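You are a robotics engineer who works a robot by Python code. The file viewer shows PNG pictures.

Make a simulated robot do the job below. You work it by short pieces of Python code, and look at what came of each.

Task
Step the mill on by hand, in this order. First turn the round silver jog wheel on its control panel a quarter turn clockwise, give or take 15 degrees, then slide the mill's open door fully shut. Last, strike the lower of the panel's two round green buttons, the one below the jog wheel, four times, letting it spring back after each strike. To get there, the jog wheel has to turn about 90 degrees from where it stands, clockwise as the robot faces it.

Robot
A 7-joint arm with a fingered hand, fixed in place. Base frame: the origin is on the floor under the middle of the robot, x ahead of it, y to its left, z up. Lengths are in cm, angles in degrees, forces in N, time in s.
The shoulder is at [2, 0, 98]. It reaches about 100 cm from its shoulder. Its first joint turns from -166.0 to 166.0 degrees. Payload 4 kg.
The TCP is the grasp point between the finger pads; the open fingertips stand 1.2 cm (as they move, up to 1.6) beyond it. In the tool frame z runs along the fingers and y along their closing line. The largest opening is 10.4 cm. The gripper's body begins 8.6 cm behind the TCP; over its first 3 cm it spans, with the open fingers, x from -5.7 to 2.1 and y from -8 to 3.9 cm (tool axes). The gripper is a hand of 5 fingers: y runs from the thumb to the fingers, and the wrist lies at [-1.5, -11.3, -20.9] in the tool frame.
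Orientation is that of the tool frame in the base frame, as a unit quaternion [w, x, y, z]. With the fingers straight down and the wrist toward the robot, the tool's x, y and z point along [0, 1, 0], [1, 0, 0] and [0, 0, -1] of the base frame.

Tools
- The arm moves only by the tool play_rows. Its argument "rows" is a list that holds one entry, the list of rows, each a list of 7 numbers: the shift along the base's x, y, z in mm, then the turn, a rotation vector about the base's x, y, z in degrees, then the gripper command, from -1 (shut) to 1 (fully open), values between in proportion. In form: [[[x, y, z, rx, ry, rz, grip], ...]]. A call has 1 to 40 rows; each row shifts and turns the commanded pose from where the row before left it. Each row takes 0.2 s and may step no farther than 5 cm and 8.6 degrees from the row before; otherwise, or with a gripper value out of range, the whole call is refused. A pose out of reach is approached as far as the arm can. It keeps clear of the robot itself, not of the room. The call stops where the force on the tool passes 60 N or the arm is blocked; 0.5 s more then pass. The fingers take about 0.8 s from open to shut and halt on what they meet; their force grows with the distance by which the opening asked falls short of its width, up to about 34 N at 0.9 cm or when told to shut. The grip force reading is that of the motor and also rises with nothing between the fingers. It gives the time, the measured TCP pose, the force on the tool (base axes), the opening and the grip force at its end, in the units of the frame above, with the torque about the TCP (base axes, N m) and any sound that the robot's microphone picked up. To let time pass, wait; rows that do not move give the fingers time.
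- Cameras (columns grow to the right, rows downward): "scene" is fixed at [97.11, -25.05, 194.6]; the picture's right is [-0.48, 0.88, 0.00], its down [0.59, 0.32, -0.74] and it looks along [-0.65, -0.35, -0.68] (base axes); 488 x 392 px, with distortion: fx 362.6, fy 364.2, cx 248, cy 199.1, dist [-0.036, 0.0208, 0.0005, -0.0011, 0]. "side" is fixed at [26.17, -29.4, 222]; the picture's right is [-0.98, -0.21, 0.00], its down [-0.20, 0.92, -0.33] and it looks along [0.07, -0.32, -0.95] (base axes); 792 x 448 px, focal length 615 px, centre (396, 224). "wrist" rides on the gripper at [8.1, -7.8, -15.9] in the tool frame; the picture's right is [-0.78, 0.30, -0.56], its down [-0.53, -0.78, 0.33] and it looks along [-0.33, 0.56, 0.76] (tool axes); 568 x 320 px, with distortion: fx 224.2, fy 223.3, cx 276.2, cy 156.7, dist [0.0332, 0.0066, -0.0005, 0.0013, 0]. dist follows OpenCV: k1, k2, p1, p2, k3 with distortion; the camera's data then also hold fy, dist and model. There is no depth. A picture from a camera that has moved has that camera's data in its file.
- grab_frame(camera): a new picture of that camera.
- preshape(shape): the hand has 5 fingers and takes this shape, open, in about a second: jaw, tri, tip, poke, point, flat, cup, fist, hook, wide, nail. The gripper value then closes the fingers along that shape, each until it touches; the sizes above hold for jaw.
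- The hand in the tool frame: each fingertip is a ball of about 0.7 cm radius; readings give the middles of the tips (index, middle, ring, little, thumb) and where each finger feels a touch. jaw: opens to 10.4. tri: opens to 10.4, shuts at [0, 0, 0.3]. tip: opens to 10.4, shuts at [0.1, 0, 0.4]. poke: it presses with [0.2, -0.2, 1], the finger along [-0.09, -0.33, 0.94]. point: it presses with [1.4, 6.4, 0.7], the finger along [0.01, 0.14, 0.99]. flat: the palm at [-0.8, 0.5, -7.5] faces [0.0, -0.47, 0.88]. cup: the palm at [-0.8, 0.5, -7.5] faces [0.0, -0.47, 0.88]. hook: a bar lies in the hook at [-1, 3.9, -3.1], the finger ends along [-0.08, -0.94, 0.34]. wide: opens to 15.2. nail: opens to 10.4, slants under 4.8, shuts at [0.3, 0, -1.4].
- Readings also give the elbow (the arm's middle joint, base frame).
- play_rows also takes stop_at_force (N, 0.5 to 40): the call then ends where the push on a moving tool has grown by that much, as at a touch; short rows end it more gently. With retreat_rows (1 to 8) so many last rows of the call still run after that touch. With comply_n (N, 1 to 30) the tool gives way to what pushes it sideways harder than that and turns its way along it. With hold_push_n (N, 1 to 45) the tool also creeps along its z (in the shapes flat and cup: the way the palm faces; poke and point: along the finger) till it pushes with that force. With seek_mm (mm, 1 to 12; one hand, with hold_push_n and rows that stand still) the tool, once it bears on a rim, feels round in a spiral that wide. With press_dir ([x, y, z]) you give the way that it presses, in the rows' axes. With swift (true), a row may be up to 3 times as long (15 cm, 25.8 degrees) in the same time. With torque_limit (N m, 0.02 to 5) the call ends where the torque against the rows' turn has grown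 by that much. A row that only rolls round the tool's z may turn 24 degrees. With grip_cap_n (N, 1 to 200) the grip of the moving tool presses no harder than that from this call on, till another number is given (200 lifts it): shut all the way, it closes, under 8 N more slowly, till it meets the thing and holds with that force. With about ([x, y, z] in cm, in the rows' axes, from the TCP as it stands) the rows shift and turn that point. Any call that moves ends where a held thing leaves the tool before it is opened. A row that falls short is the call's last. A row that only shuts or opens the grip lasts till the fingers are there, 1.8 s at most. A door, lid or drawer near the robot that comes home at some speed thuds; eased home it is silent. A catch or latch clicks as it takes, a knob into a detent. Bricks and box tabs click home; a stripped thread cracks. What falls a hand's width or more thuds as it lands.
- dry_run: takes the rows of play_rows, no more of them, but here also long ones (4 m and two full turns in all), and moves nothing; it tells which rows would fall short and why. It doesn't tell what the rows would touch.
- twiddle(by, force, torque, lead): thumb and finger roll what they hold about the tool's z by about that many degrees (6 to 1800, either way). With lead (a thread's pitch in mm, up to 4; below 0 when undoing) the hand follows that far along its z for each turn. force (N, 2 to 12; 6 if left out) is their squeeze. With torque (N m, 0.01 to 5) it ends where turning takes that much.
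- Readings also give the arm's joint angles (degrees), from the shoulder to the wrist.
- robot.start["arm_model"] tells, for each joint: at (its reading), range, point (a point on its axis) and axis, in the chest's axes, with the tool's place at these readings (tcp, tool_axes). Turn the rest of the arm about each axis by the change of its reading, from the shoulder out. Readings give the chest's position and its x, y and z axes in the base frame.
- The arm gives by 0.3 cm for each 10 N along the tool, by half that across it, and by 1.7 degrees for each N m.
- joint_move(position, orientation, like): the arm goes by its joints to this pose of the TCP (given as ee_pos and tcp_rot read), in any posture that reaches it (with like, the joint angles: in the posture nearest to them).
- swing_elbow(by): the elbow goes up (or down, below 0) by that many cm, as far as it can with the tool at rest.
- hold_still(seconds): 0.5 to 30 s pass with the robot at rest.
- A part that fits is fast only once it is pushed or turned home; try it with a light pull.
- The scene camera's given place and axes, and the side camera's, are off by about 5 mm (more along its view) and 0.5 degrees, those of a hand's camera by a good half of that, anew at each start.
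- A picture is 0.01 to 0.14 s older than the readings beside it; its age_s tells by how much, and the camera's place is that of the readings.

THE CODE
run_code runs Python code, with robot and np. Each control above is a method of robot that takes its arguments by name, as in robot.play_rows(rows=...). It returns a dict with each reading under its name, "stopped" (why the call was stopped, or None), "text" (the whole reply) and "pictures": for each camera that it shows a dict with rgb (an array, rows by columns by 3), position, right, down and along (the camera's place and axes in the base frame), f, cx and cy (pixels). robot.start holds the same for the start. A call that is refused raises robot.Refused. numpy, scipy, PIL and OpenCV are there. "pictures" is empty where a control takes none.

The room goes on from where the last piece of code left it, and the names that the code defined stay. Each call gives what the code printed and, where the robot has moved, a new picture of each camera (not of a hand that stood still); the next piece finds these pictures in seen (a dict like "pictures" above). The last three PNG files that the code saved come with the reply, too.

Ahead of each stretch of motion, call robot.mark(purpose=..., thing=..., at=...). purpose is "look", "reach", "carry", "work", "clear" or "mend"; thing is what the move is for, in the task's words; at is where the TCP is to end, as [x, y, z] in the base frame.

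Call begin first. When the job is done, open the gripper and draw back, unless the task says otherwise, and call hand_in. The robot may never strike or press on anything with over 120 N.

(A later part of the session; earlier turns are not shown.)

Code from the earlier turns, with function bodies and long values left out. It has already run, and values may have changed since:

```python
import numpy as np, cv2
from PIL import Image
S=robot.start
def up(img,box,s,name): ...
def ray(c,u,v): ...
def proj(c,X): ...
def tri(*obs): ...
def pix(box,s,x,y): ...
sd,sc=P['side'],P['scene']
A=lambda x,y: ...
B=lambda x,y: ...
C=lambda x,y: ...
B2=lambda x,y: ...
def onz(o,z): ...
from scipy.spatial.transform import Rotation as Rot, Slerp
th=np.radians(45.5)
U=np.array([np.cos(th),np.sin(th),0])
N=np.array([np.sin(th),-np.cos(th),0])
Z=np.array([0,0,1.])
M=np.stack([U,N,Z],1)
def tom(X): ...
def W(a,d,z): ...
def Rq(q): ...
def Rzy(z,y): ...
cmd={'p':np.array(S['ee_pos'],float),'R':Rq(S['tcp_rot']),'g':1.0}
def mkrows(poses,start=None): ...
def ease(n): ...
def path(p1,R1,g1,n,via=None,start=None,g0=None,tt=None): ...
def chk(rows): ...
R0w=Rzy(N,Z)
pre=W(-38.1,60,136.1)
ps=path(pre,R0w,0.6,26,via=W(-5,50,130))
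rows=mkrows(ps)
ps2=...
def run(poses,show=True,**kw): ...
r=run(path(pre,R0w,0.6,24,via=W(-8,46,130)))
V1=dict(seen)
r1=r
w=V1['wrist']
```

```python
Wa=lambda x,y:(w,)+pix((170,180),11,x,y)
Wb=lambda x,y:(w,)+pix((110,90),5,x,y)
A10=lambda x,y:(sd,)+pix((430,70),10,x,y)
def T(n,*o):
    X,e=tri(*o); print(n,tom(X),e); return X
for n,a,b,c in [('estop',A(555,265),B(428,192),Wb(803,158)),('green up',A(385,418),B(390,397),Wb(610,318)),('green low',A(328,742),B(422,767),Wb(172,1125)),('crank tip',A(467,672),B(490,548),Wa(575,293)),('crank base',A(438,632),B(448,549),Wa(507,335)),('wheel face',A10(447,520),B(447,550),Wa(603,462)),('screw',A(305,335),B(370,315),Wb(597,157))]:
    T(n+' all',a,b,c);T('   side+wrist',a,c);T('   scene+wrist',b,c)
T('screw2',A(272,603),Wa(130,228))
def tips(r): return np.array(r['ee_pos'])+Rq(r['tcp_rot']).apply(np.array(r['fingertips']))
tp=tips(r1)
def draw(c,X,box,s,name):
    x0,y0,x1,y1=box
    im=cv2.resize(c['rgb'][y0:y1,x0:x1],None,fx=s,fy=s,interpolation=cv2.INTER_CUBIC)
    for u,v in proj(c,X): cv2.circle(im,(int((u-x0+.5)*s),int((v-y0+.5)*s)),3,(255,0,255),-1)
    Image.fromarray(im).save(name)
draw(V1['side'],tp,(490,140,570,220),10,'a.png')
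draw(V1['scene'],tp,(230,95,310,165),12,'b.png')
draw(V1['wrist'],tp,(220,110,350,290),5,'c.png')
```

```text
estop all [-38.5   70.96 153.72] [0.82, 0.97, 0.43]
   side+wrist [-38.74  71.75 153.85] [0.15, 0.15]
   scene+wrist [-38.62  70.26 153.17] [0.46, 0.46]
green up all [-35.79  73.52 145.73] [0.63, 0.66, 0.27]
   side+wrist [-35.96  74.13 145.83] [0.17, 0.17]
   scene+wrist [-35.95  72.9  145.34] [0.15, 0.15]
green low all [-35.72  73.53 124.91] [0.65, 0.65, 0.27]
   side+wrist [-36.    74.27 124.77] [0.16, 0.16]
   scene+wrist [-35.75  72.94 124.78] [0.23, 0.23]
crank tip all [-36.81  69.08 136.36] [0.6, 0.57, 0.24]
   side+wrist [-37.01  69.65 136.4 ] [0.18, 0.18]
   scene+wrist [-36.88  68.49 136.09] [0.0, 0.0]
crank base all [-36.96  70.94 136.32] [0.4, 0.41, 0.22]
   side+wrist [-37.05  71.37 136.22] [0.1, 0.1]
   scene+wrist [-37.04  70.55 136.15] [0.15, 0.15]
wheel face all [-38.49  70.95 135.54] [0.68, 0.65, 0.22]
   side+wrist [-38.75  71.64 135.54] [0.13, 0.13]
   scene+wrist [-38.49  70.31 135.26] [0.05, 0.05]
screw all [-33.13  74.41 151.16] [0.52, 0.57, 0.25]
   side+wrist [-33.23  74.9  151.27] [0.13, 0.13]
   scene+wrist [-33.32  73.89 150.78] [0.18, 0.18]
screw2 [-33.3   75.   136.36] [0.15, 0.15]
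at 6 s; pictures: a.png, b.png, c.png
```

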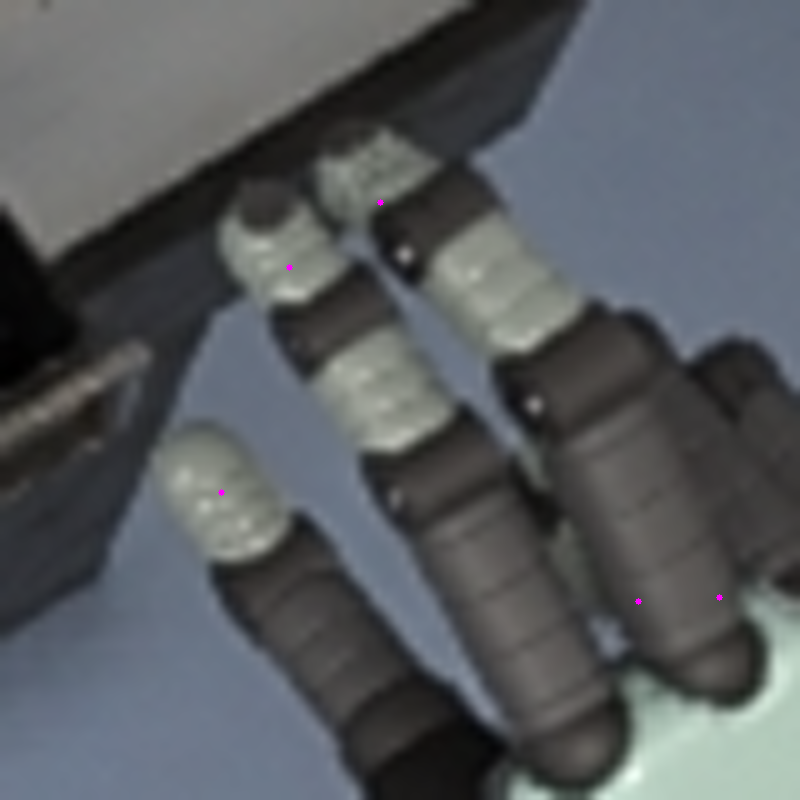

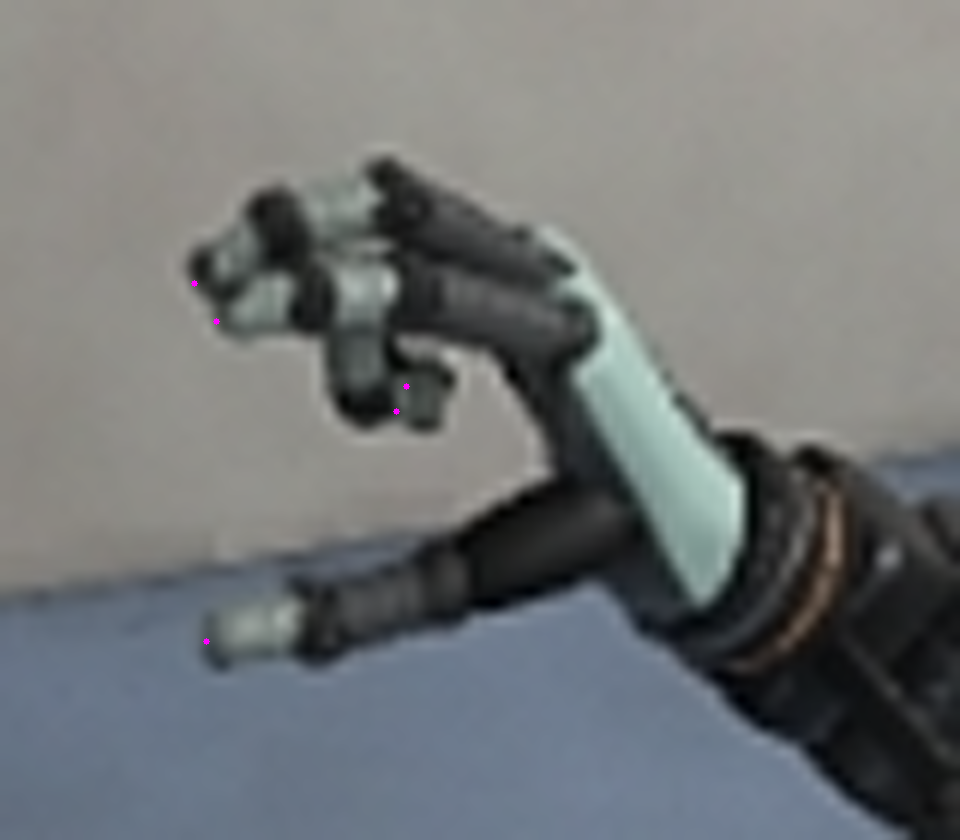

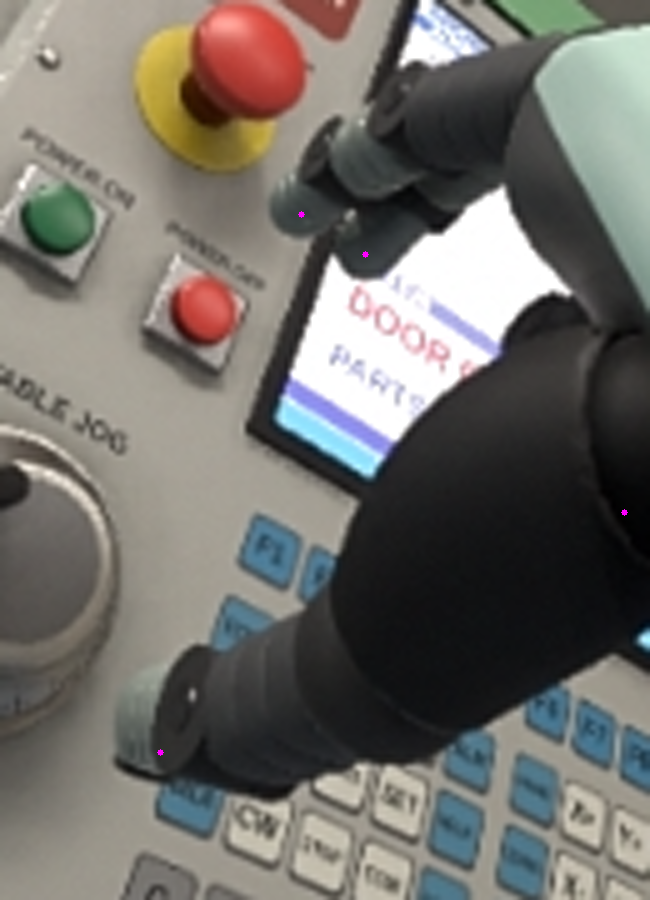

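```python
from scipy.optimize import least_squares
def adj(c,x):
    # x: shift (cam axes), rot (cam axes, deg)
    Rm=np.stack([c['right'],c['down'],c['along']],1)
    R2=Rm@Rot.from_rotvec(np.radians(x[3:6])).as_matrix()
    d=dict(c); d['position']=np.array(c['position'])+Rm@x[:3]; d['right'],d['down'],d['along']=R2.T
    return d
OB=[] # (name, camkey, cam, u, v, sigma)
def add(n,k,o,s=0.6): OB.append((n,k,o[0],o[1],o[2],s))
for n,a,b,c in [('estop',A(555,265),B(428,192),Wb(803,158)),('gup',A(385,418),B(390,397),Wb(610,318)),('glow',A(328,742),B(422,767),Wb(172,1125)),('ctip',A(467,672),B(490,548),Wa(575,293)),('cbase',A(438,632),B(448,549),Wa(507,335)),('face',A10(447,520),B(447,550),Wa(603,462)),('screw',A(305,335),B(370,315),Wb(597,157))]:
    s=1.5 if n=='estop' else .6
    add(n,0,a,s);add(n,1,b,s);add(n,2,c,s)
add('screw2',0,A(272,603));add('screw2',2,Wa(130,228))
KN={'t0':tp[0],'t1':tp[1],'t4':tp[4]}
for n,a,b,c in [('t4',(205,470),(232,635),(158,725)),('t0',(268,248),(243,310),(299,208)),('t1',(360,180),(220,272),(364,248))]:
    add(n,0,(sd,)+pix((490,140),10,*a),1.2);add(n,1,(sc,)+pix((230,95),12,*b),.8);add(n,2,(w,)+pix((220,110),5,*c),2.5)
def bundle():
    names=sorted({o[0] for o in OB}-set(KN))
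    X0=np.array([tri(*[o[2:5] for o in OB if o[0]==n])[0] for n in names])
    sig=np.array([[.3,.3,.6,.3,.3,.3],[.3,.3,.6,.3,.3,.3],[.17,.17,.3,.17,.17,.17]])
    def f(x):
        cs=x[:18].reshape(3,6); X=dict(zip(names,x[18:].reshape(-1,3))); X.update(KN)
        e=list((cs/sig).ravel())
        for n,k,c,u,v,s in OB: e+=list((proj(adj(c,cs[k]),X[n])[0]-[u,v])/s)
        return np.array(e)
    s=least_squares(f,np.r_[np.zeros(18),X0.ravel()],loss='soft_l1',f_scale=2)
    cs=s.x[:18].reshape(3,6); X=dict(zip(names,s.x[18:].reshape(-1,3)))
    print(cs.round(2),'cost',s.cost)
    for n in names: print(n,tom(X[n]))
    return cs,X
CS,XX=bundle()
def rect(c,d,a0,a1,z0,z1,ppc,name=None):
    aa=np.arange(a0,a1,-1/ppc); zz=np.arange(z0,z1,-1/ppc)
    Ag,Zg=np.meshgrid(aa,zz); X=Ag.reshape(-1,1)*U+d*N+Zg.reshape(-1,1)*Z
    uv=proj(c,X).astype(np.float32).reshape(len(zz),len(aa),2)
    im=cv2.remap(c['rgb'],uv[...,0],uv[...,1],cv2.INTER_CUBIC)
    if name: Image.fromarray(im).save(name)
    return im
wc=adj(w,CS[2])
rect(wc,tom(XX['face'])[1],-33.5,-43.5,140.5,130.5,90,'a.png')
rect(wc,74.7,-28,-62,160,120,28,'b.png');
```

```text
[[ 0.14  0.09  0.35 -0.15  0.14  0.06]
 [-0.2   0.06 -0.08 -0.06 -0.29 -0.03]
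 [ 0.    0.08 -0.44 -0.02 -0.02  0.01]] cost 9.369018528423002
cbase [-37.09  71.02 135.94]
ctip [-37.02  69.24 136.1 ]
estop [-38.7   71.27 153.56]
face [-38.73  71.18 135.23]
glow [-35.98  73.75 124.51]
gup [-35.96  73.7  145.5 ]
screw [-33.25  74.52 150.95]
screw2 [-33.32  74.55 136.05]
at 6 s; pictures: a.png, b.png
```

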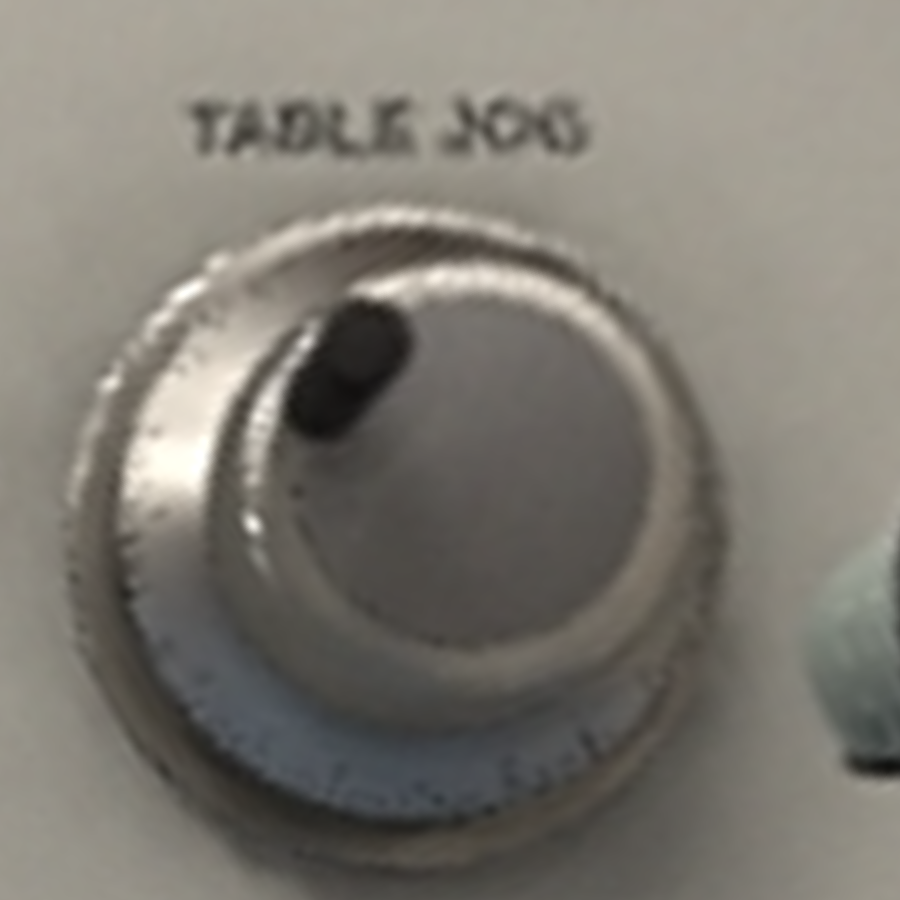

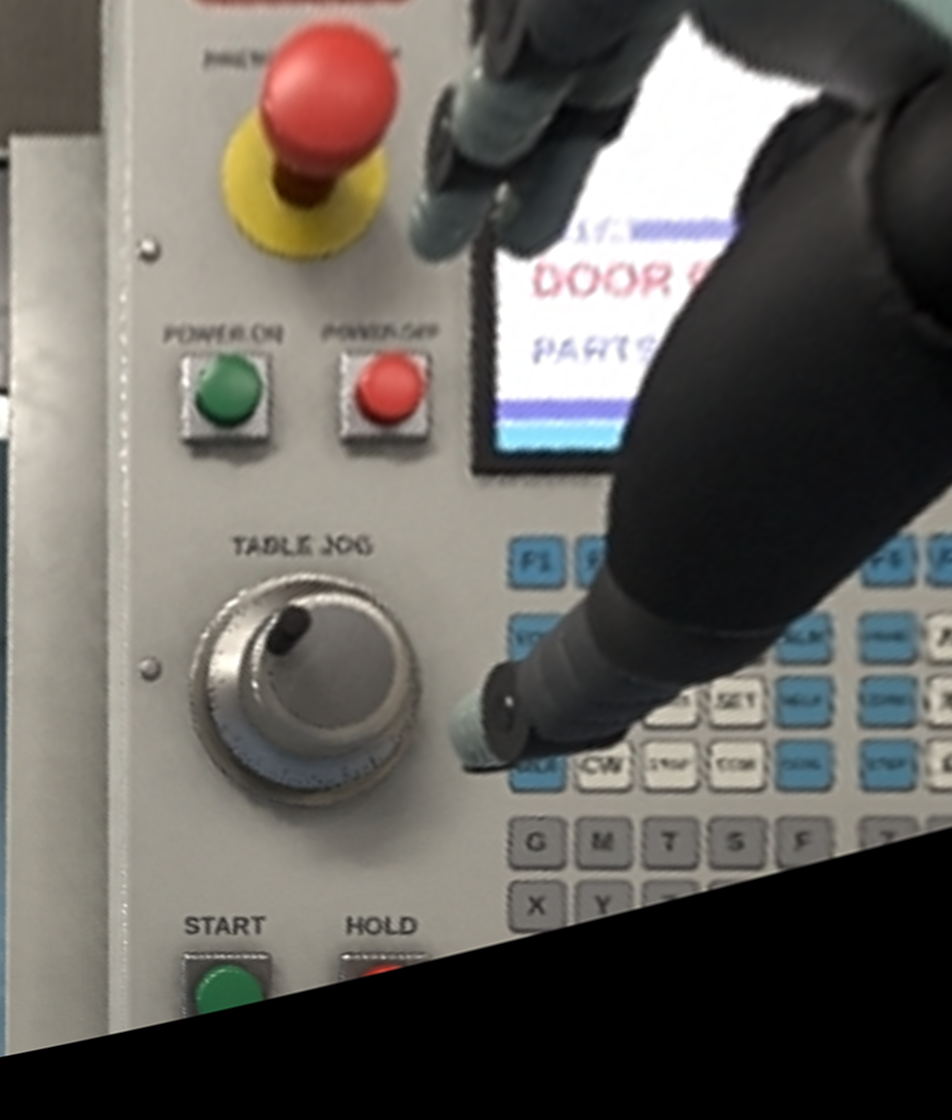

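```python
def sync(r):
    cmd['p']=np.array(r['ee_pos'],float); cmd['R']=Rq(r['tcp_rot'])
cmd['p']=np.array(r1['ee_pos'],float)
G=W(-38.74,71.85,135.25)
robot.mark(purpose='reach',thing='jog wheel',at=[float(x) for x in G.round(1)])
r2=run(path(G,R0w,0.35,9,via=W(-38.74,65,135.25)))
```

```text
time: 8.5
ee_pos: [23.94, -77.82, 135.41]
tcp_rot: [0.653, 0.65, 0.275, 0.275]
force: [0.0, -0.8, -0.7]
torque: [0.03, 0.01, -0.01]
opening: 7.01
gripper_force: 0.1
shape: tri
fingertips: [[0.93, 4.2, 0.37], [-0.77, 4.2, 0.47], [-2.5, -0.69, -5.41], [-3.58, -0.75, -6.19], [0.0, -4.28, 0.31]]
joint angles: [-75.5, -82.0, -51.7, 47.2, -0.5, 14.5, -101.9]
elbow: [-7.67, -36.53, 103.21]
joints allow a turn about the tool's z of: [150.0, -40.0]
chest position: [0.04, -0.14, 98.07]
chest axes: [[1.0, 0.0, 0.0], [0.0, 1.0, 0.0], [0.0, 0.0, 1.0]]
mill coords [-38.73  71.62 135.41] force [-0.57  0.56 -0.7 ]
at 9 s; pictures: scene, wrist, side
```

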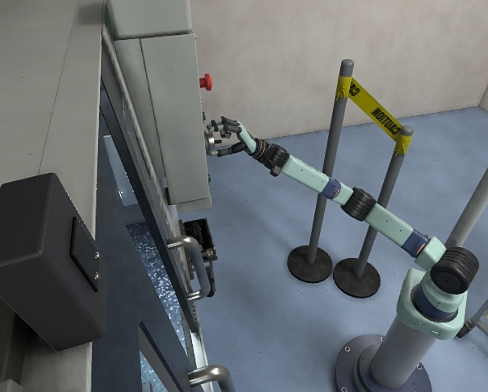

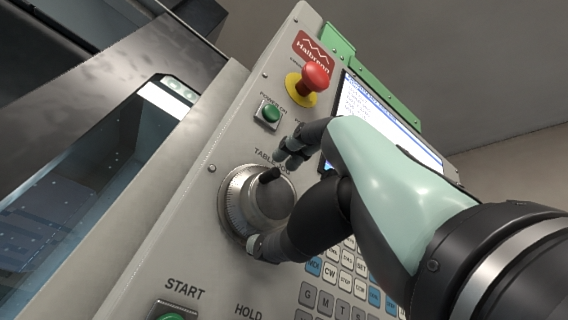

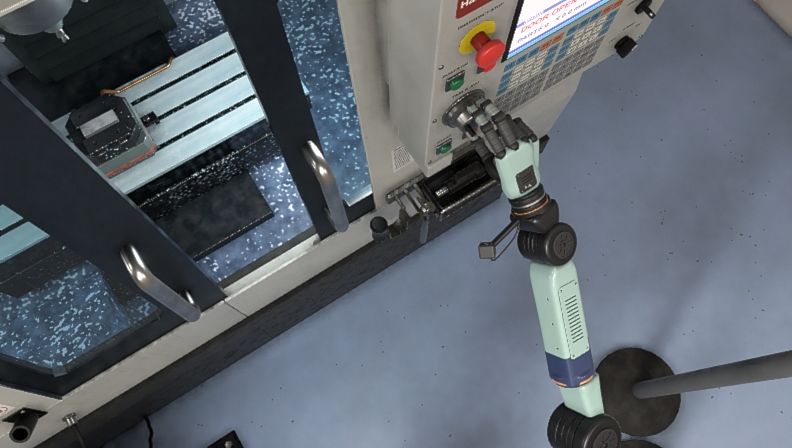

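```python
V2=dict(seen); w2=V2['wrist']
def circ(a,d,z,r,n=36): return np.array([W(a+r*np.cos(t),d,z+r*np.sin(t)) for t in np.linspace(0,2*np.pi,n,endpoint=False)])
draw(adj(w2,CS[2]),np.vstack([circ(-38.74,71.18,135.25,2.0),tips(r2),XX['ctip'],XX['screw2']]),(200,130,320,280),7,'a.png')
up(w2['rgb'],(200,130,320,280),7,'b.png')
up(V2['scene']['rgb'],(190,105,260,170),14,'c.png')
```

```text
at 9 s; pictures: a.png, b.png, c.png
```

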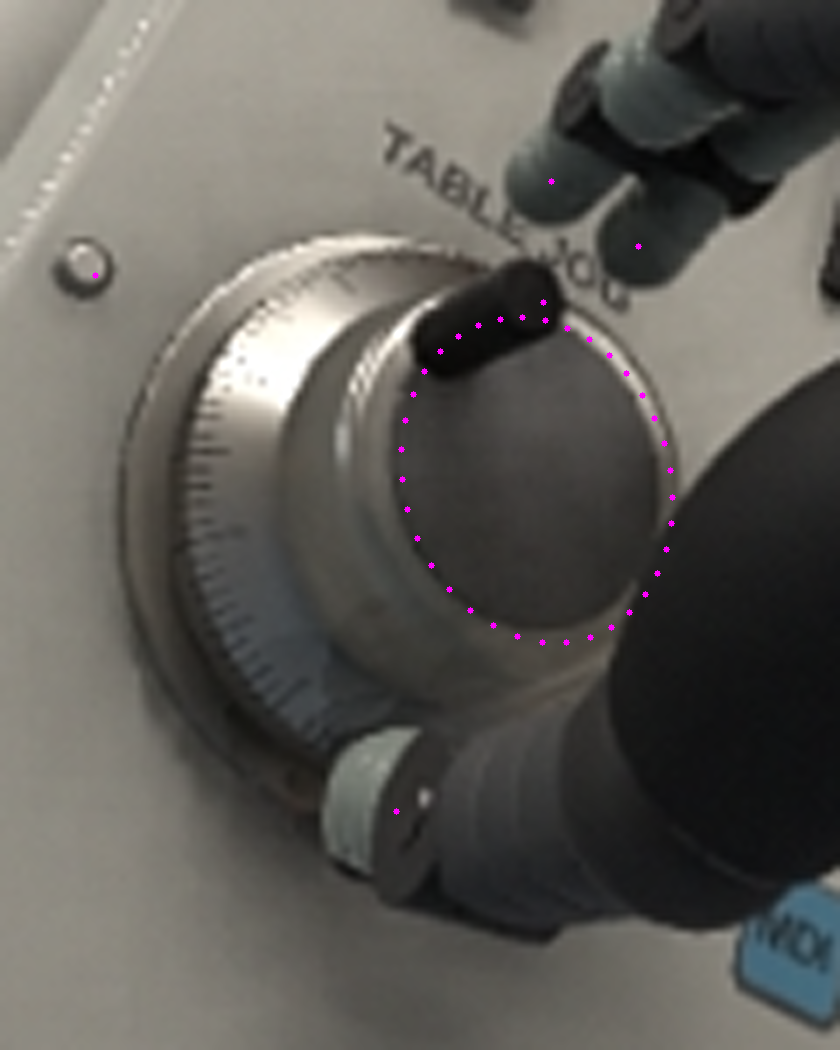

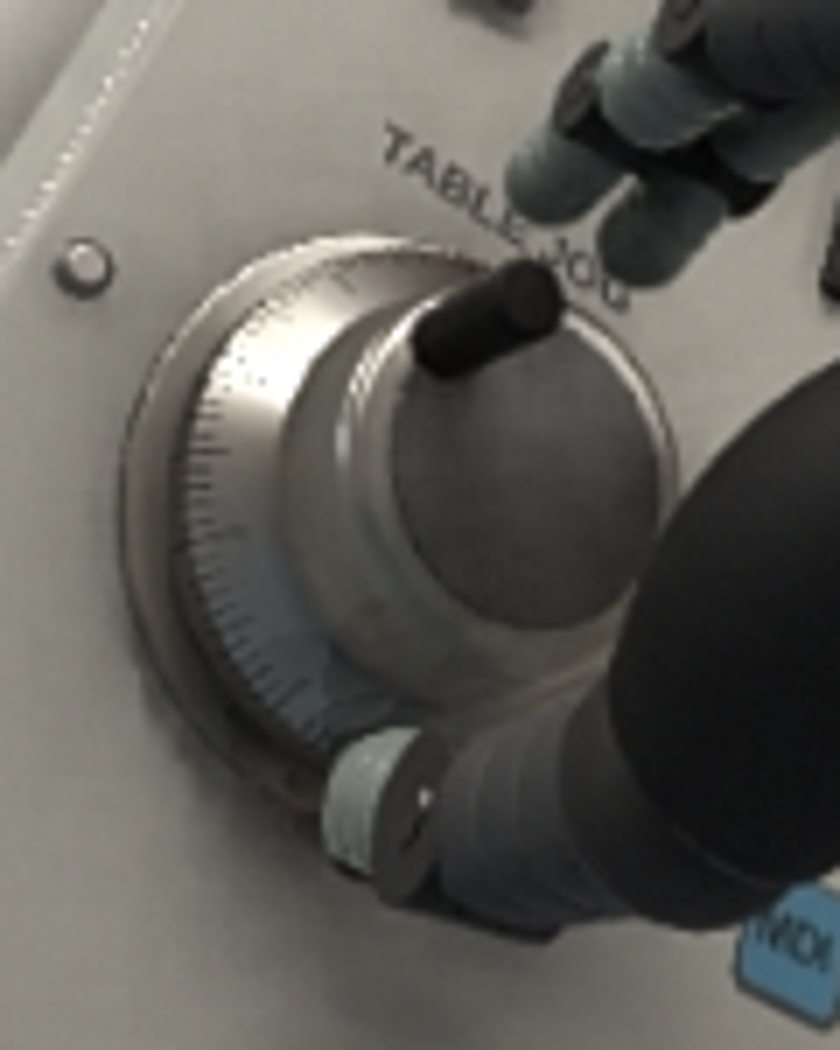

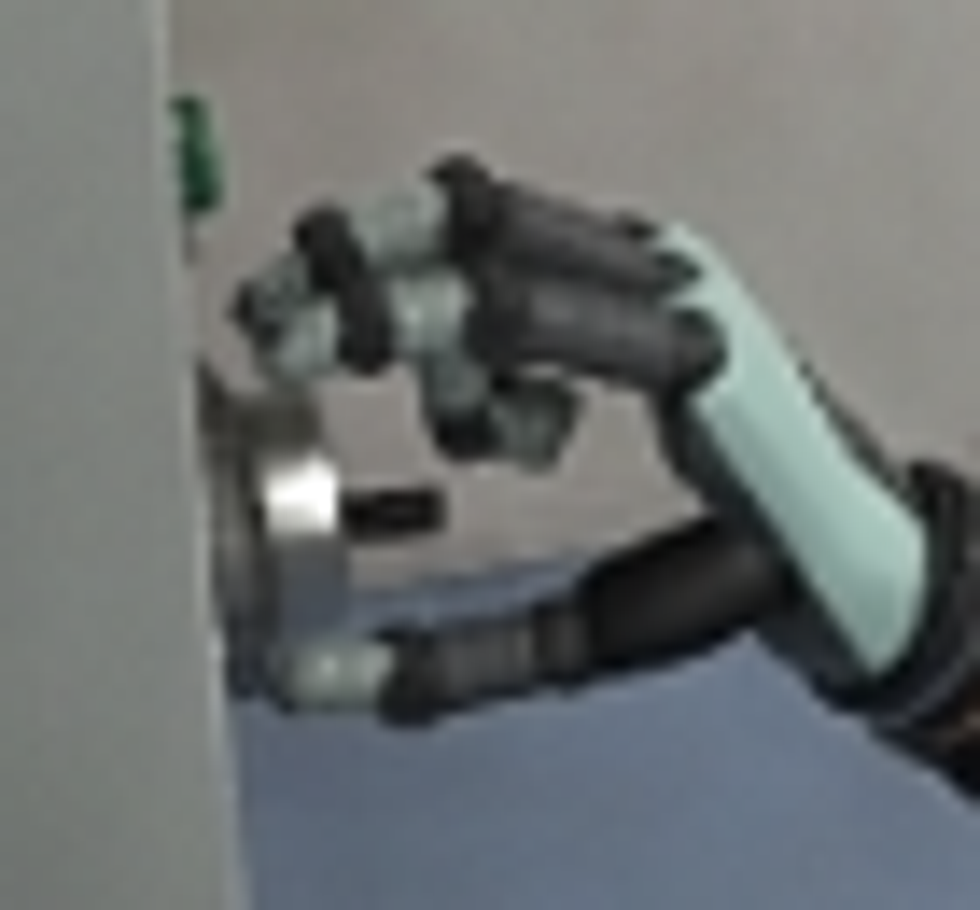

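```python
Wc=lambda x,y:(w2,)+pix((200,130),7,x,y)
add('face',2,Wc(523,468),.4);add('ctip',2,Wc(533,298),.4);add('screw2',2,Wc(85,267),.4);add('cbase',2,Wc(447,343),.6)
CS,XX=bundle()
rect(adj(w2,CS[2]),tom(XX['face'])[1],-33.5,-43.5,140.5,130.5,90,'a.png');
```

```text
[[ 0.15  0.09  0.12 -0.16  0.08 -0.02]
 [-0.18  0.05 -0.25 -0.08 -0.31 -0.01]
 [ 0.13  0.11 -0.59  0.14 -0.22  0.23]] cost 16.90757837183716
cbase [-36.95  71.06 136.03]
ctip [-36.96  69.27 136.13]
estop [-38.63  71.29 153.66]
face [-38.59  71.29 135.26]
glow [-35.91  73.82 124.47]
gup [-35.87  73.73 145.59]
screw [-33.15  74.53 151.06]
screw2 [-33.16  74.59 136.13]
at 9 s; pictures: a.png
```

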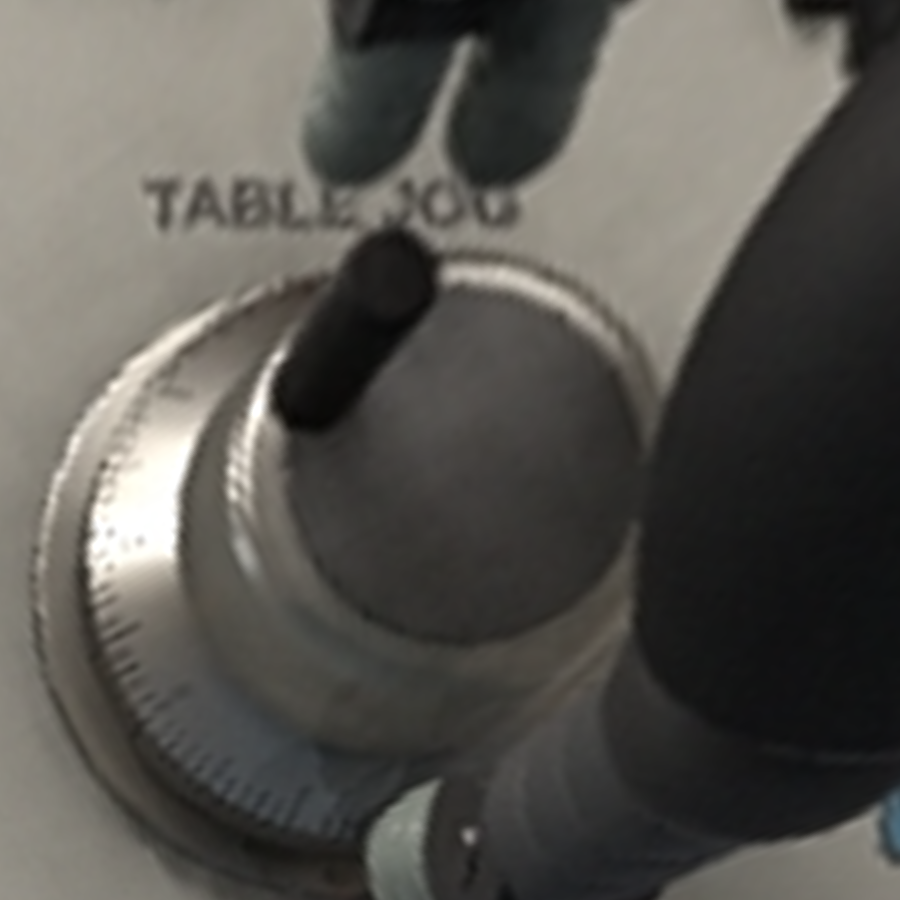

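```python
cmd['p']=np.array(r2['ee_pos'],float)
G=W(-38.62,71.95,135.3)
robot.mark(purpose='reach',thing='jog wheel',at=[float(x) for x in G.round(1)])
r3=run([(G,R0w,0.2),(G,R0w,-0.1),(G,R0w,-1)],grip_cap_n=16)
```

```text
time: 10.0
ee_pos: [24.34, -77.94, 135.3]
tcp_rot: [0.653, 0.65, 0.275, 0.275]
force: [-0.4, 1.7, 1.1]
mean force: [-0.25, 1.05, -0.23]
torque: [-0.09, -0.04, -0.02]
opening: 4.76
gripper_force: 5.2
shape: tri
fingertips: [[0.82, 2.87, 0.41], [-0.74, 3.26, 0.42], [-2.48, -0.68, -5.89], [-3.63, -0.78, -6.53], [0.03, -3.38, 0.34]]
touch: [[0.74, 2.39, 0.49], [-0.39, 3.12, 1.25], -, -, [-0.05, -2.69, 0.42]]
joint angles: [-76.2, -82.2, -51.3, 46.6, -0.7, 14.6, -102.5]
elbow: [-7.02, -36.74, 103.45]
joints allow a turn about the tool's z of: [10.0, -40.0]
chest position: [0.04, -0.14, 98.07]
chest axes: [[1.0, 0.0, 0.0], [0.0, 1.0, 0.0], [0.0, 0.0, 1.0]]
mill coords [-38.53  71.99 135.3 ] force [ 0.93 -1.48  1.1 ]
at 10 s; pictures: scene, wrist, side
```

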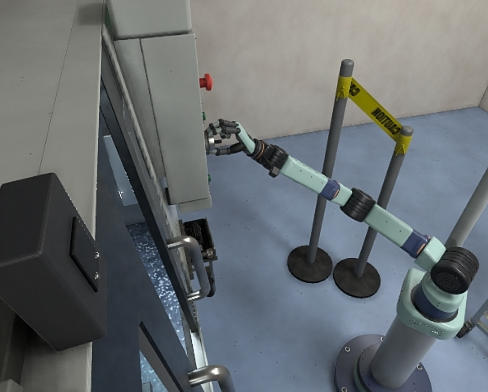

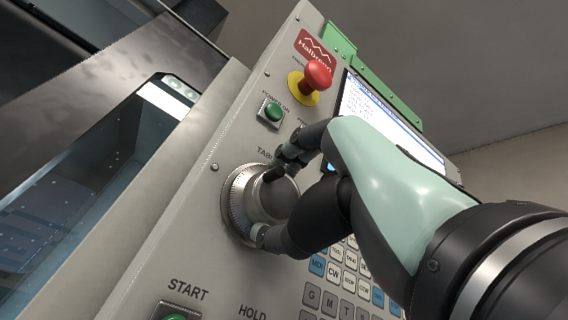

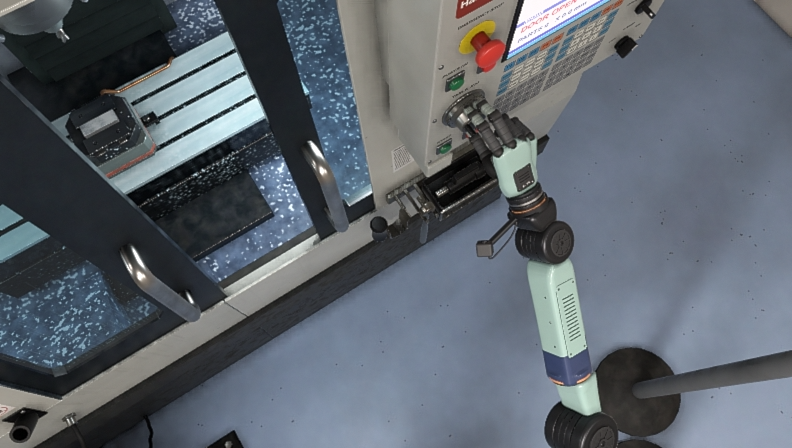

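```python
V3=dict(seen)
def roll(angs,g=-1,R=R0w,p=None): return [(cmd['p'] if p is None else p,Rot.from_rotvec(N*np.radians(a))*R,g) for a in angs]
for n in (12,16,24):
    ps=roll(91*ease(n)); rows=mkrows(ps); chk(rows)
    print(robot.dry_run(rows=[rows])['text'])
up(V3['wrist']['rgb'],(200,130,320,280),7,'b.png')
up(V3['scene']['rgb'],(190,105,260,170),14,'c.png')
```

```text
n 12 max step 0.0 12.7
would fall short: row 6, 7, 8, 9, 10, 11, 12 (row 6: joint 5, 7 at its end (1 is at the shoulder); short by 0.2 cm and 4.0 degrees; another posture of the arm reaches the last pose)
fingertips at the last pose, as now bent (base frame): [[22.7, -80.4, 136.1], [22.5, -80.5, 134.4], [20.7, -73.4, 132.8], [20.4, -72.8, 131.7], [27.0, -75.9, 135.4]]
n 16 max step 0.0 9.6
every row is in reach
fingertips at the last pose, as now bent (base frame): [[22.7, -80.4, 136.1], [22.5, -80.5, 134.4], [20.7, -73.4, 132.8], [20.5, -72.8, 131.7], [27.0, -75.9, 135.4]]
n 24 max step 0.0 6.4
would fall short: row 12, 13, 14, 15, 16, 17, 18, 19 (row 12: joint 5, 7 at its end (1 is at the shoulder); short by 0.2 cm and 4.0 degrees; another posture of the arm reaches the last pose)
fingertips at the last pose, as now bent (base frame): [[22.7, -80.4, 136.1], [22.5, -80.5, 134.4], [20.7, -73.4, 132.8], [20.5, -72.8, 131.7], [27.0, -75.9, 135.4]]
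at 10 s; pictures: scene, wrist, side, b.png, c.png
```

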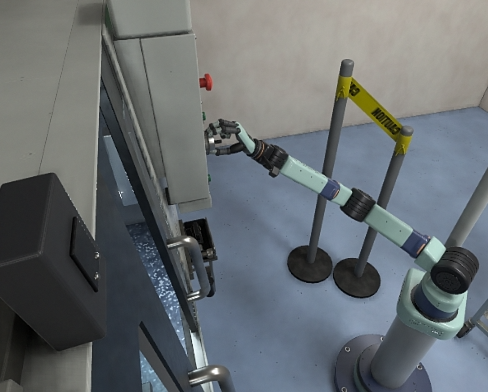

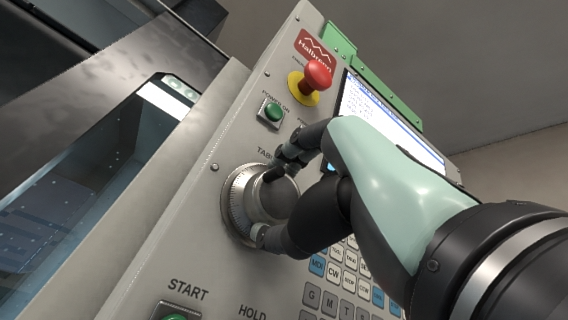

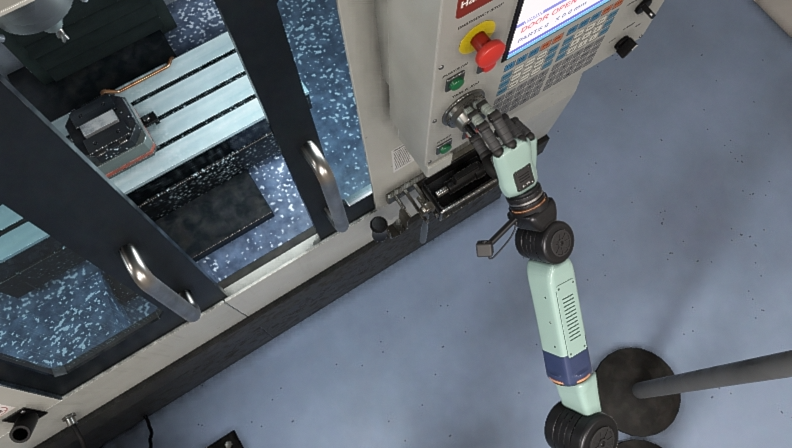

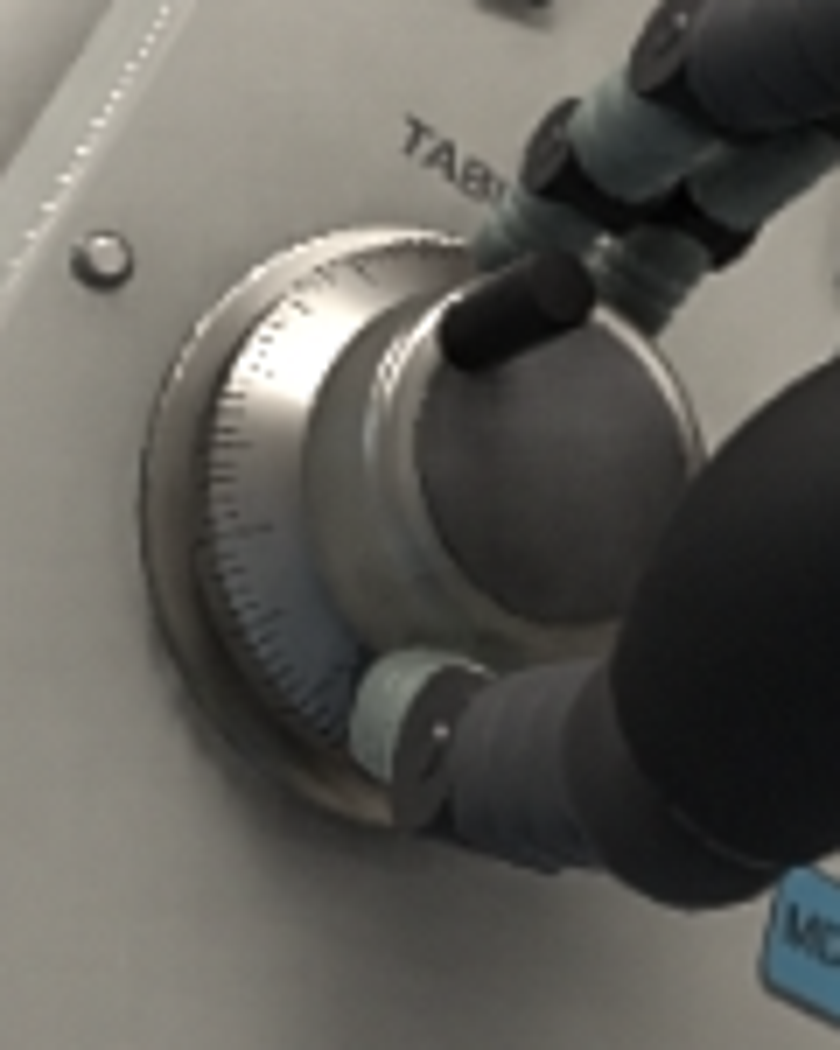

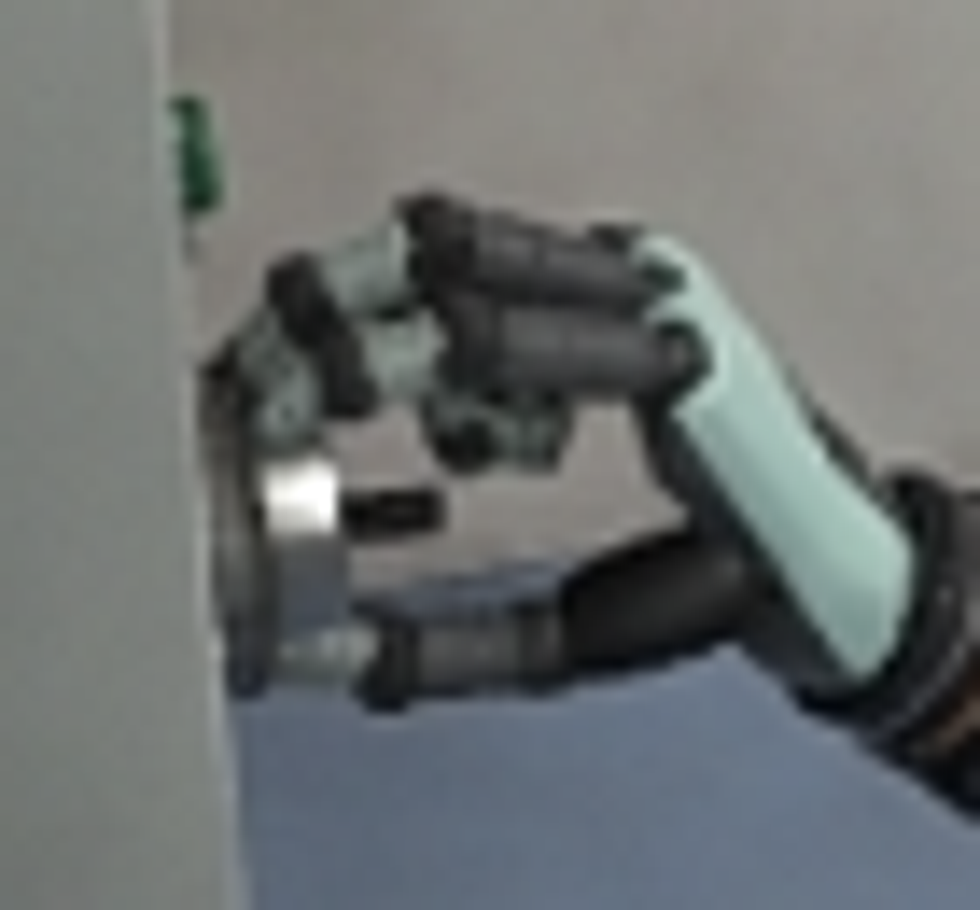

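```python
AM=S['arm_model']; q0=np.array(AM['at']); AX=np.array(AM['axis']); AX/=np.linalg.norm(AX,axis=1)[:,None]; PT=np.array(AM['point']); CH=np.array(S['chest position']); RNG=np.array(AM['range'])
TA=np.array(AM['tool_axes']).T
def fk(q):
    R=np.eye(3);t=np.zeros(3);pts=[]
    for i in range(7):
        pts.append(R@PT[i]+t+CH)
        Ri=Rot.from_rotvec(AX[i]*np.radians(q[i]-q0[i])).as_matrix()
        t=R@(PT[i]-Ri@PT[i])+t; R=R@Ri
    return R@np.array(AM['tcp'])+t+CH, Rot.from_matrix(R@TA), np.array(pts)
q3=np.array(r3['joint angles']); p,R,pts=fk(q3); print(p,r3['ee_pos'],pts.round(1))
def ik(p,R,qi,ez=None,wq=0.003):
    def f(q):
        a,b,pts=fk(q)
        e=list(a-p)+list(np.degrees((b*R.inv()).as_rotvec())*.5)+list((q-qi)*wq)
        if ez is not None: e.append((pts[3][2]-ez)*.3)
        return e
    s=least_squares(f,np.clip(qi,RNG[:,0]+.01,RNG[:,1]-.01),bounds=(RNG[:,0],RNG[:,1]))
    return s.x,np.abs(s.fun[:6]).max()
for ez in (103.5,110,115,120,124):
    q=q3.copy(); print('elbow z',ez)
    for e in np.linspace(103.5,ez,6): q,_=ik(p,R0w,q,e)
    for a in range(0,92,5):
        q,e=ik(p,Rot.from_rotvec(N*np.radians(a))*R0w,q,ez)
        if a%15==0: print(a,q.round(0),round(e,2),fk(q)[2][3].round(0))
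```

```text
[ 24.36075974 -78.17103408 135.33443985] [24.34, -77.94, 135.3] [[ 2.000e+00 -1.000e-01  7.910e+01]
 [ 2.000e+00 -1.000e-01  9.810e+01]
 [-7.000e-01 -1.110e+01  9.960e+01]
 [-6.900e+00 -3.670e+01  1.032e+02]
 [-2.000e+00 -4.570e+01  1.098e+02]
 [ 8.400e+00 -6.470e+01  1.239e+02]
 [ 1.240e+01 -6.860e+01  1.281e+02]]
elbow z 103.5
0 [ -76.  -82.  -52.   47.    1.   14. -103.] 0.0 [ -7. -37. 103.]
15 [ -75.  -82.  -55.   53.   83.    3. -171.] 0.05 [ -8. -36. 103.]
30 [-75. -82. -55.  57.  -6. -13. -69.] 0.0 [ -8. -36. 104.]
45 [-76. -82. -52.  59.   6. -25. -72.] 0.0 [ -7. -37. 104.]
60 [-79. -82. -47.  60.  12. -37. -71.] 0.0 [ -5. -37. 104.]
75 [-84. -82. -40.  58.  15. -48. -69.] 0.0 [ -2. -38. 104.]
90 [-91. -82. -27.  54.  12. -59. -69.] 0.0 [  3. -38. 104.]
elbow z 110
0 [ -71.  -72.  -77.   47.   59.   20. -136.] 0.0 [-10. -34. 110.]
15 [ -70.  -72.  -76.   53.  103.   14. -169.] 0.0 [-10. -34. 110.]
30 [ -69.  -64.  -90.   55.  135.   20. -172.] 1.0 [-10. -32. 115.]
45 [ -70.  -56. -102.   58.  163.   24. -172.] 1.12 [ -9. -30. 119.]
60 [ -70.  -62.  -95.   56.  164.   23. -171.] 4.5 [-10. -31. 116.]
75 [ -84.  -38. -147.   52.  164.    5. -107.] 4.63 [ -0. -24. 128.]
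90 [-79. -72. -55.  54.  33. -53. -52.] 0.0 [ -5. -36. 110.]
elbow z 115
0 [ -70.  -64.  -96.   47.   84.   28. -143.] 0.0 [ -9. -32. 115.]
15 [ -69.  -64.  -93.   53.  112.   22. -160.] 0.0 [-10. -32. 115.]
30 [ -69.  -60.  -97.   56.  142.   23. -172.] 0.38 [-10. -31. 117.]
45 [ -70.  -55. -103.   58.  164.   25. -172.] 0.99 [ -9. -29. 120.]
60 [ -84.  -39. -147.   55.  164.   18. -121.] 3.03 [ -0. -24. 128.]
75 [ -84.  -37. -147.   53.  164.    5. -107.] 4.64 [ -1. -23. 128.]
90 [-75. -64. -71.  54.  45. -47. -42.] 0.0 [ -7. -33. 115.]
elbow z 120
0 [ -74.  -55. -119.   47.  104.   37. -142.] 0.0 [ -7. -30. 120.]
15 [ -71.  -55. -112.   53.  122.   30. -151.] 0.0 [ -8. -29. 120.]
30 [ -70.  -55. -106.   57.  146.   26. -166.] 0.0 [ -9. -29. 120.]
45 [ -70.  -53. -108.   58.  164.   25. -167.] 0.95 [ -8. -29. 121.]
60 [ -84.  -38. -147.   56.  164.   18. -121.] 3.06 [ -1. -24. 128.]
75 [ -83.  -37. -147.   54.  164.    5. -107.] 4.64 [ -1. -23. 128.]
90 [-73. -55. -88.  54.  56. -40. -34.] 0.0 [ -7. -30. 120.]
elbow z 124
0 [ -82.  -48. -147.   47.  123.   46. -136.] 0.03 [ -2. -28. 124.]
15 [ -78.  -47. -135.   53.  132.   37. -141.] 0.0 [ -4. -27. 124.]
30 [ -74.  -47. -125.   57.  149.   30. -151.] 0.0 [ -5. -27. 124.]
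45 [ -75.  -45. -124.   58.  164.   26. -152.] 0.9 [ -5. -26. 125.]
60 [ -83.  -38. -147.   56.  164.   18. -120.] 3.07 [ -1. -23. 128.]
75 [ -83.  -36. -147.   54.  164.    6. -107.] 4.64 [ -1. -22. 129.]
90 [ -74.  -47. -103.   54.   66.  -34.  -28.] 0.0 [ -6. -27. 124.]
at 10 s; pictures: none, as the robot has not moved
```

```python
def rollpose(a,tilt): return Rot.from_rotvec(N*np.radians(a))*R0w*Rot.from_rotvec([np.radians(tilt),0,0])
def ik5(p,R,qi,q5):
    def f(q):
        a,b,pts=fk(q)
        return list(a-p)+list(np.degrees((b*R.inv()).as_rotvec())*.5)+list((q-qi)*.001)+[(q[4]-q5)*.3]
    s=least_squares(f,qi); return s.x
for tilt in (-3,-1.5,0,1.5,3):
    q=q3.copy();o=[]
    for a in range(0,92,5):
        q=ik5(p,rollpose(a,tilt),q,0); o.append(round(q[1],1))
    print(tilt,o)
def bump(a): return np.interp(a,[0,8,30,60,91],[0,1,1,0,0])
for tilt in (-3,-2,-1,0,1,2,3):
    o=[]
    for n in (12,14,16,18,20,24,32,40):
        ps=[(cmd['p'],rollpose(a,tilt*bump(a)),-1) for a in 91*ease(n)]
        try: o.append('ok' if 'every row' in robot.dry_run(rows=[mkrows(ps)])['text'] else 'X')
        except robot.Refused as e: o.append('ref')
    print(tilt,o)
```

```text
-3 [np.float64(-84.5), np.float64(-85.8), np.float64(-86.9), np.float64(-87.8), np.float64(-88.6), np.float64(-89.3), np.float64(-89.8), np.float64(-90.1), np.float64(-90.3), np.float64(-90.4), np.float64(-90.1), np.float64(-89.9), np.float64(-89.5), np.float64(-88.9), np.float64(-88.1), np.float64(-87.3), np.float64(-86.2), np.float64(-85.1), np.float64(-83.8)]
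-1.5 [np.float64(-83.3), np.float64(-84.4), np.float64(-85.3), np.float64(-86.1), np.float64(-86.6), np.float64(-87.0), np.float64(-87.0), np.float64(-86.5), np.float64(-84.7), np.float64(-77.7), np.float64(-39.6), np.float64(-34.4), np.float64(-35.3), np.float64(-35.2), np.float64(-34.8), np.float64(-34.2), np.float64(-33.6), np.float64(-33.1), np.float64(-32.7)]
0 [np.float64(-81.9), np.float64(-82.9), np.float64(-83.6), np.float64(-84.2), np.float64(-84.5), np.float64(-84.4), np.float64(-83.9), np.float64(-82.4), np.float64(-78.8), np.float64(-68.4), np.float64(-44.5), np.float64(-33.7), np.float64(-33.1), np.float64(-33.2), np.float64(-33.1), np.float64(-32.9), np.float64(-32.5), np.float64(-32.2), np.float64(-32.0)]
1.5 [np.float64(-80.5), np.float64(-81.3), np.float64(-81.9), np.float64(-82.2), np.float64(-82.2), np.float64(-81.8), np.float64(-80.7), np.float64(-78.4), np.float64(-73.5), np.float64(-63.2), np.float64(-46.6), np.float64(-35.8), np.float64(-32.9), np.float64(-32.3), np.float64(-32.1), np.float64(-32.0), np.float64(-31.8), np.float64(-31.6), np.float64(-31.5)]
3 [np.float64(-79.0), np.float64(-79.6), np.float64(-80.0), np.float64(-80.1), np.float64(-79.9), np.float64(-79.1), np.float64(-77.5), np.float64(-74.6), np.float64(-69.3), np.float64(-60.1), np.float64(-47.8), np.float64(-38.3), np.float64(-33.9), np.float64(-32.4), np.float64(-31.8), np.float64(-31.6), np.float64(-31.4), np.float64(-31.3), np.float64(-31.2)]
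-3 ['X', 'X', 'X', 'X', 'X', 'X', 'X', 'X']
-2 ['X', 'X', 'X', 'X', 'X', 'X', 'X', 'X']
-1 ['X', 'X', 'X', 'X', 'X', 'X', 'X', 'X']
0 ['X', 'X', 'ok', 'X', 'X', 'X', 'ok', 'X']
1 ['ok', 'ok', 'ok', 'ok', 'ok', 'ok', 'ok', 'ok']
2 ['ok', 'ok', 'ok', 'ok', 'ok', 'ok', 'ok', 'ok']
3 ['ok', 'ok', 'ok', 'ok', 'ok', 'ok', 'ok', 'ok']
at 10 s; pictures: scene, wrist, side
```

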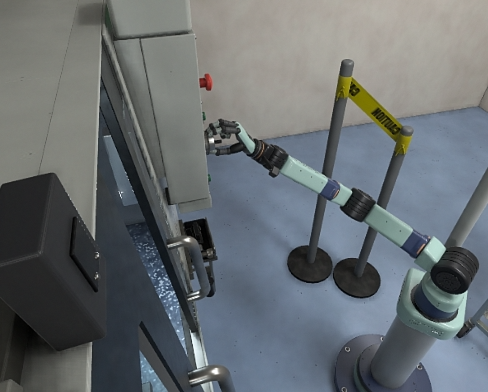

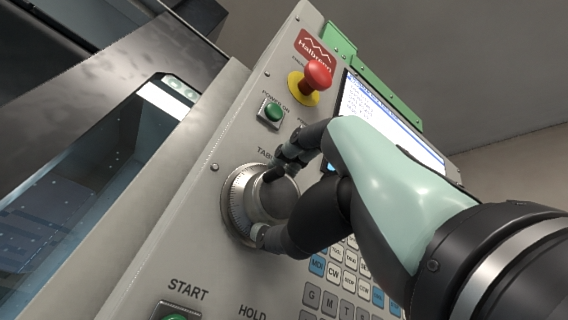

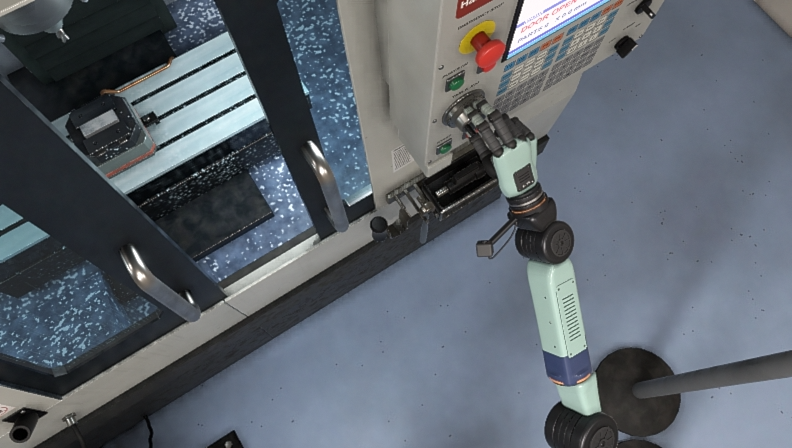

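```python
p0=cmd['p'].copy()
ps=[(p0-N*0.12*min(1,a/8),rollpose(a,2*bump(a)),-1) for a in 91*ease(22)]
chk(mkrows(ps)); t=robot.dry_run(rows=[mkrows(ps)])['text']; print(t)
assert 'every row' in t
robot.mark(purpose='work',thing='jog wheel',at=[float(x) for x in p0.round(1)])
r4=run(ps,torque_limit=1.2)
```

```text
n 22 max step 0.4 7.0
every row is in reach
fingertips at the last pose, as now bent (base frame): [[22.6, -80.3, 136.1], [22.4, -80.5, 134.4], [20.6, -73.3, 132.8], [20.4, -72.7, 131.7], [26.9, -75.8, 135.4]]
time: 14.8
ee_pos: [24.25, -77.89, 135.3]
tcp_rot: [0.265, 0.651, -0.275, 0.656]
force: [-2.5, 0.7, 2.0]
torque: [-0.04, 0.04, 0.0]
opening: 4.69
gripper_force: 6.5
shape: tri
fingertips: [[0.91, 3.02, 0.36], [-0.85, 3.1, 0.23], [-2.46, -0.63, -6.13], [-3.61, -0.69, -6.6], [0.02, -3.12, 0.25]]
touch: [[0.81, 2.42, 0.5], [-0.58, 2.86, 0.91], -, -, [0.0, -2.54, 0.44]]
joint angles: [-79.4, -71.5, -55.0, 54.4, 32.8, -53.8, -50.9]
elbow: [-4.61, -35.38, 110.04]
joints allow a turn about the tool's z of: [60.0, -70.0]
chest position: [0.03, -0.13, 98.07]
chest axes: [[1.0, 0.0, 0.0001], [0.0, 1.0, -0.0001], [-0.0001, 0.0001, 1.0]]
mill coords [-38.56  71.89 135.3 ] force [-1.25 -2.27  2.  ]
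at 15 s; pictures: scene, wrist, side
```

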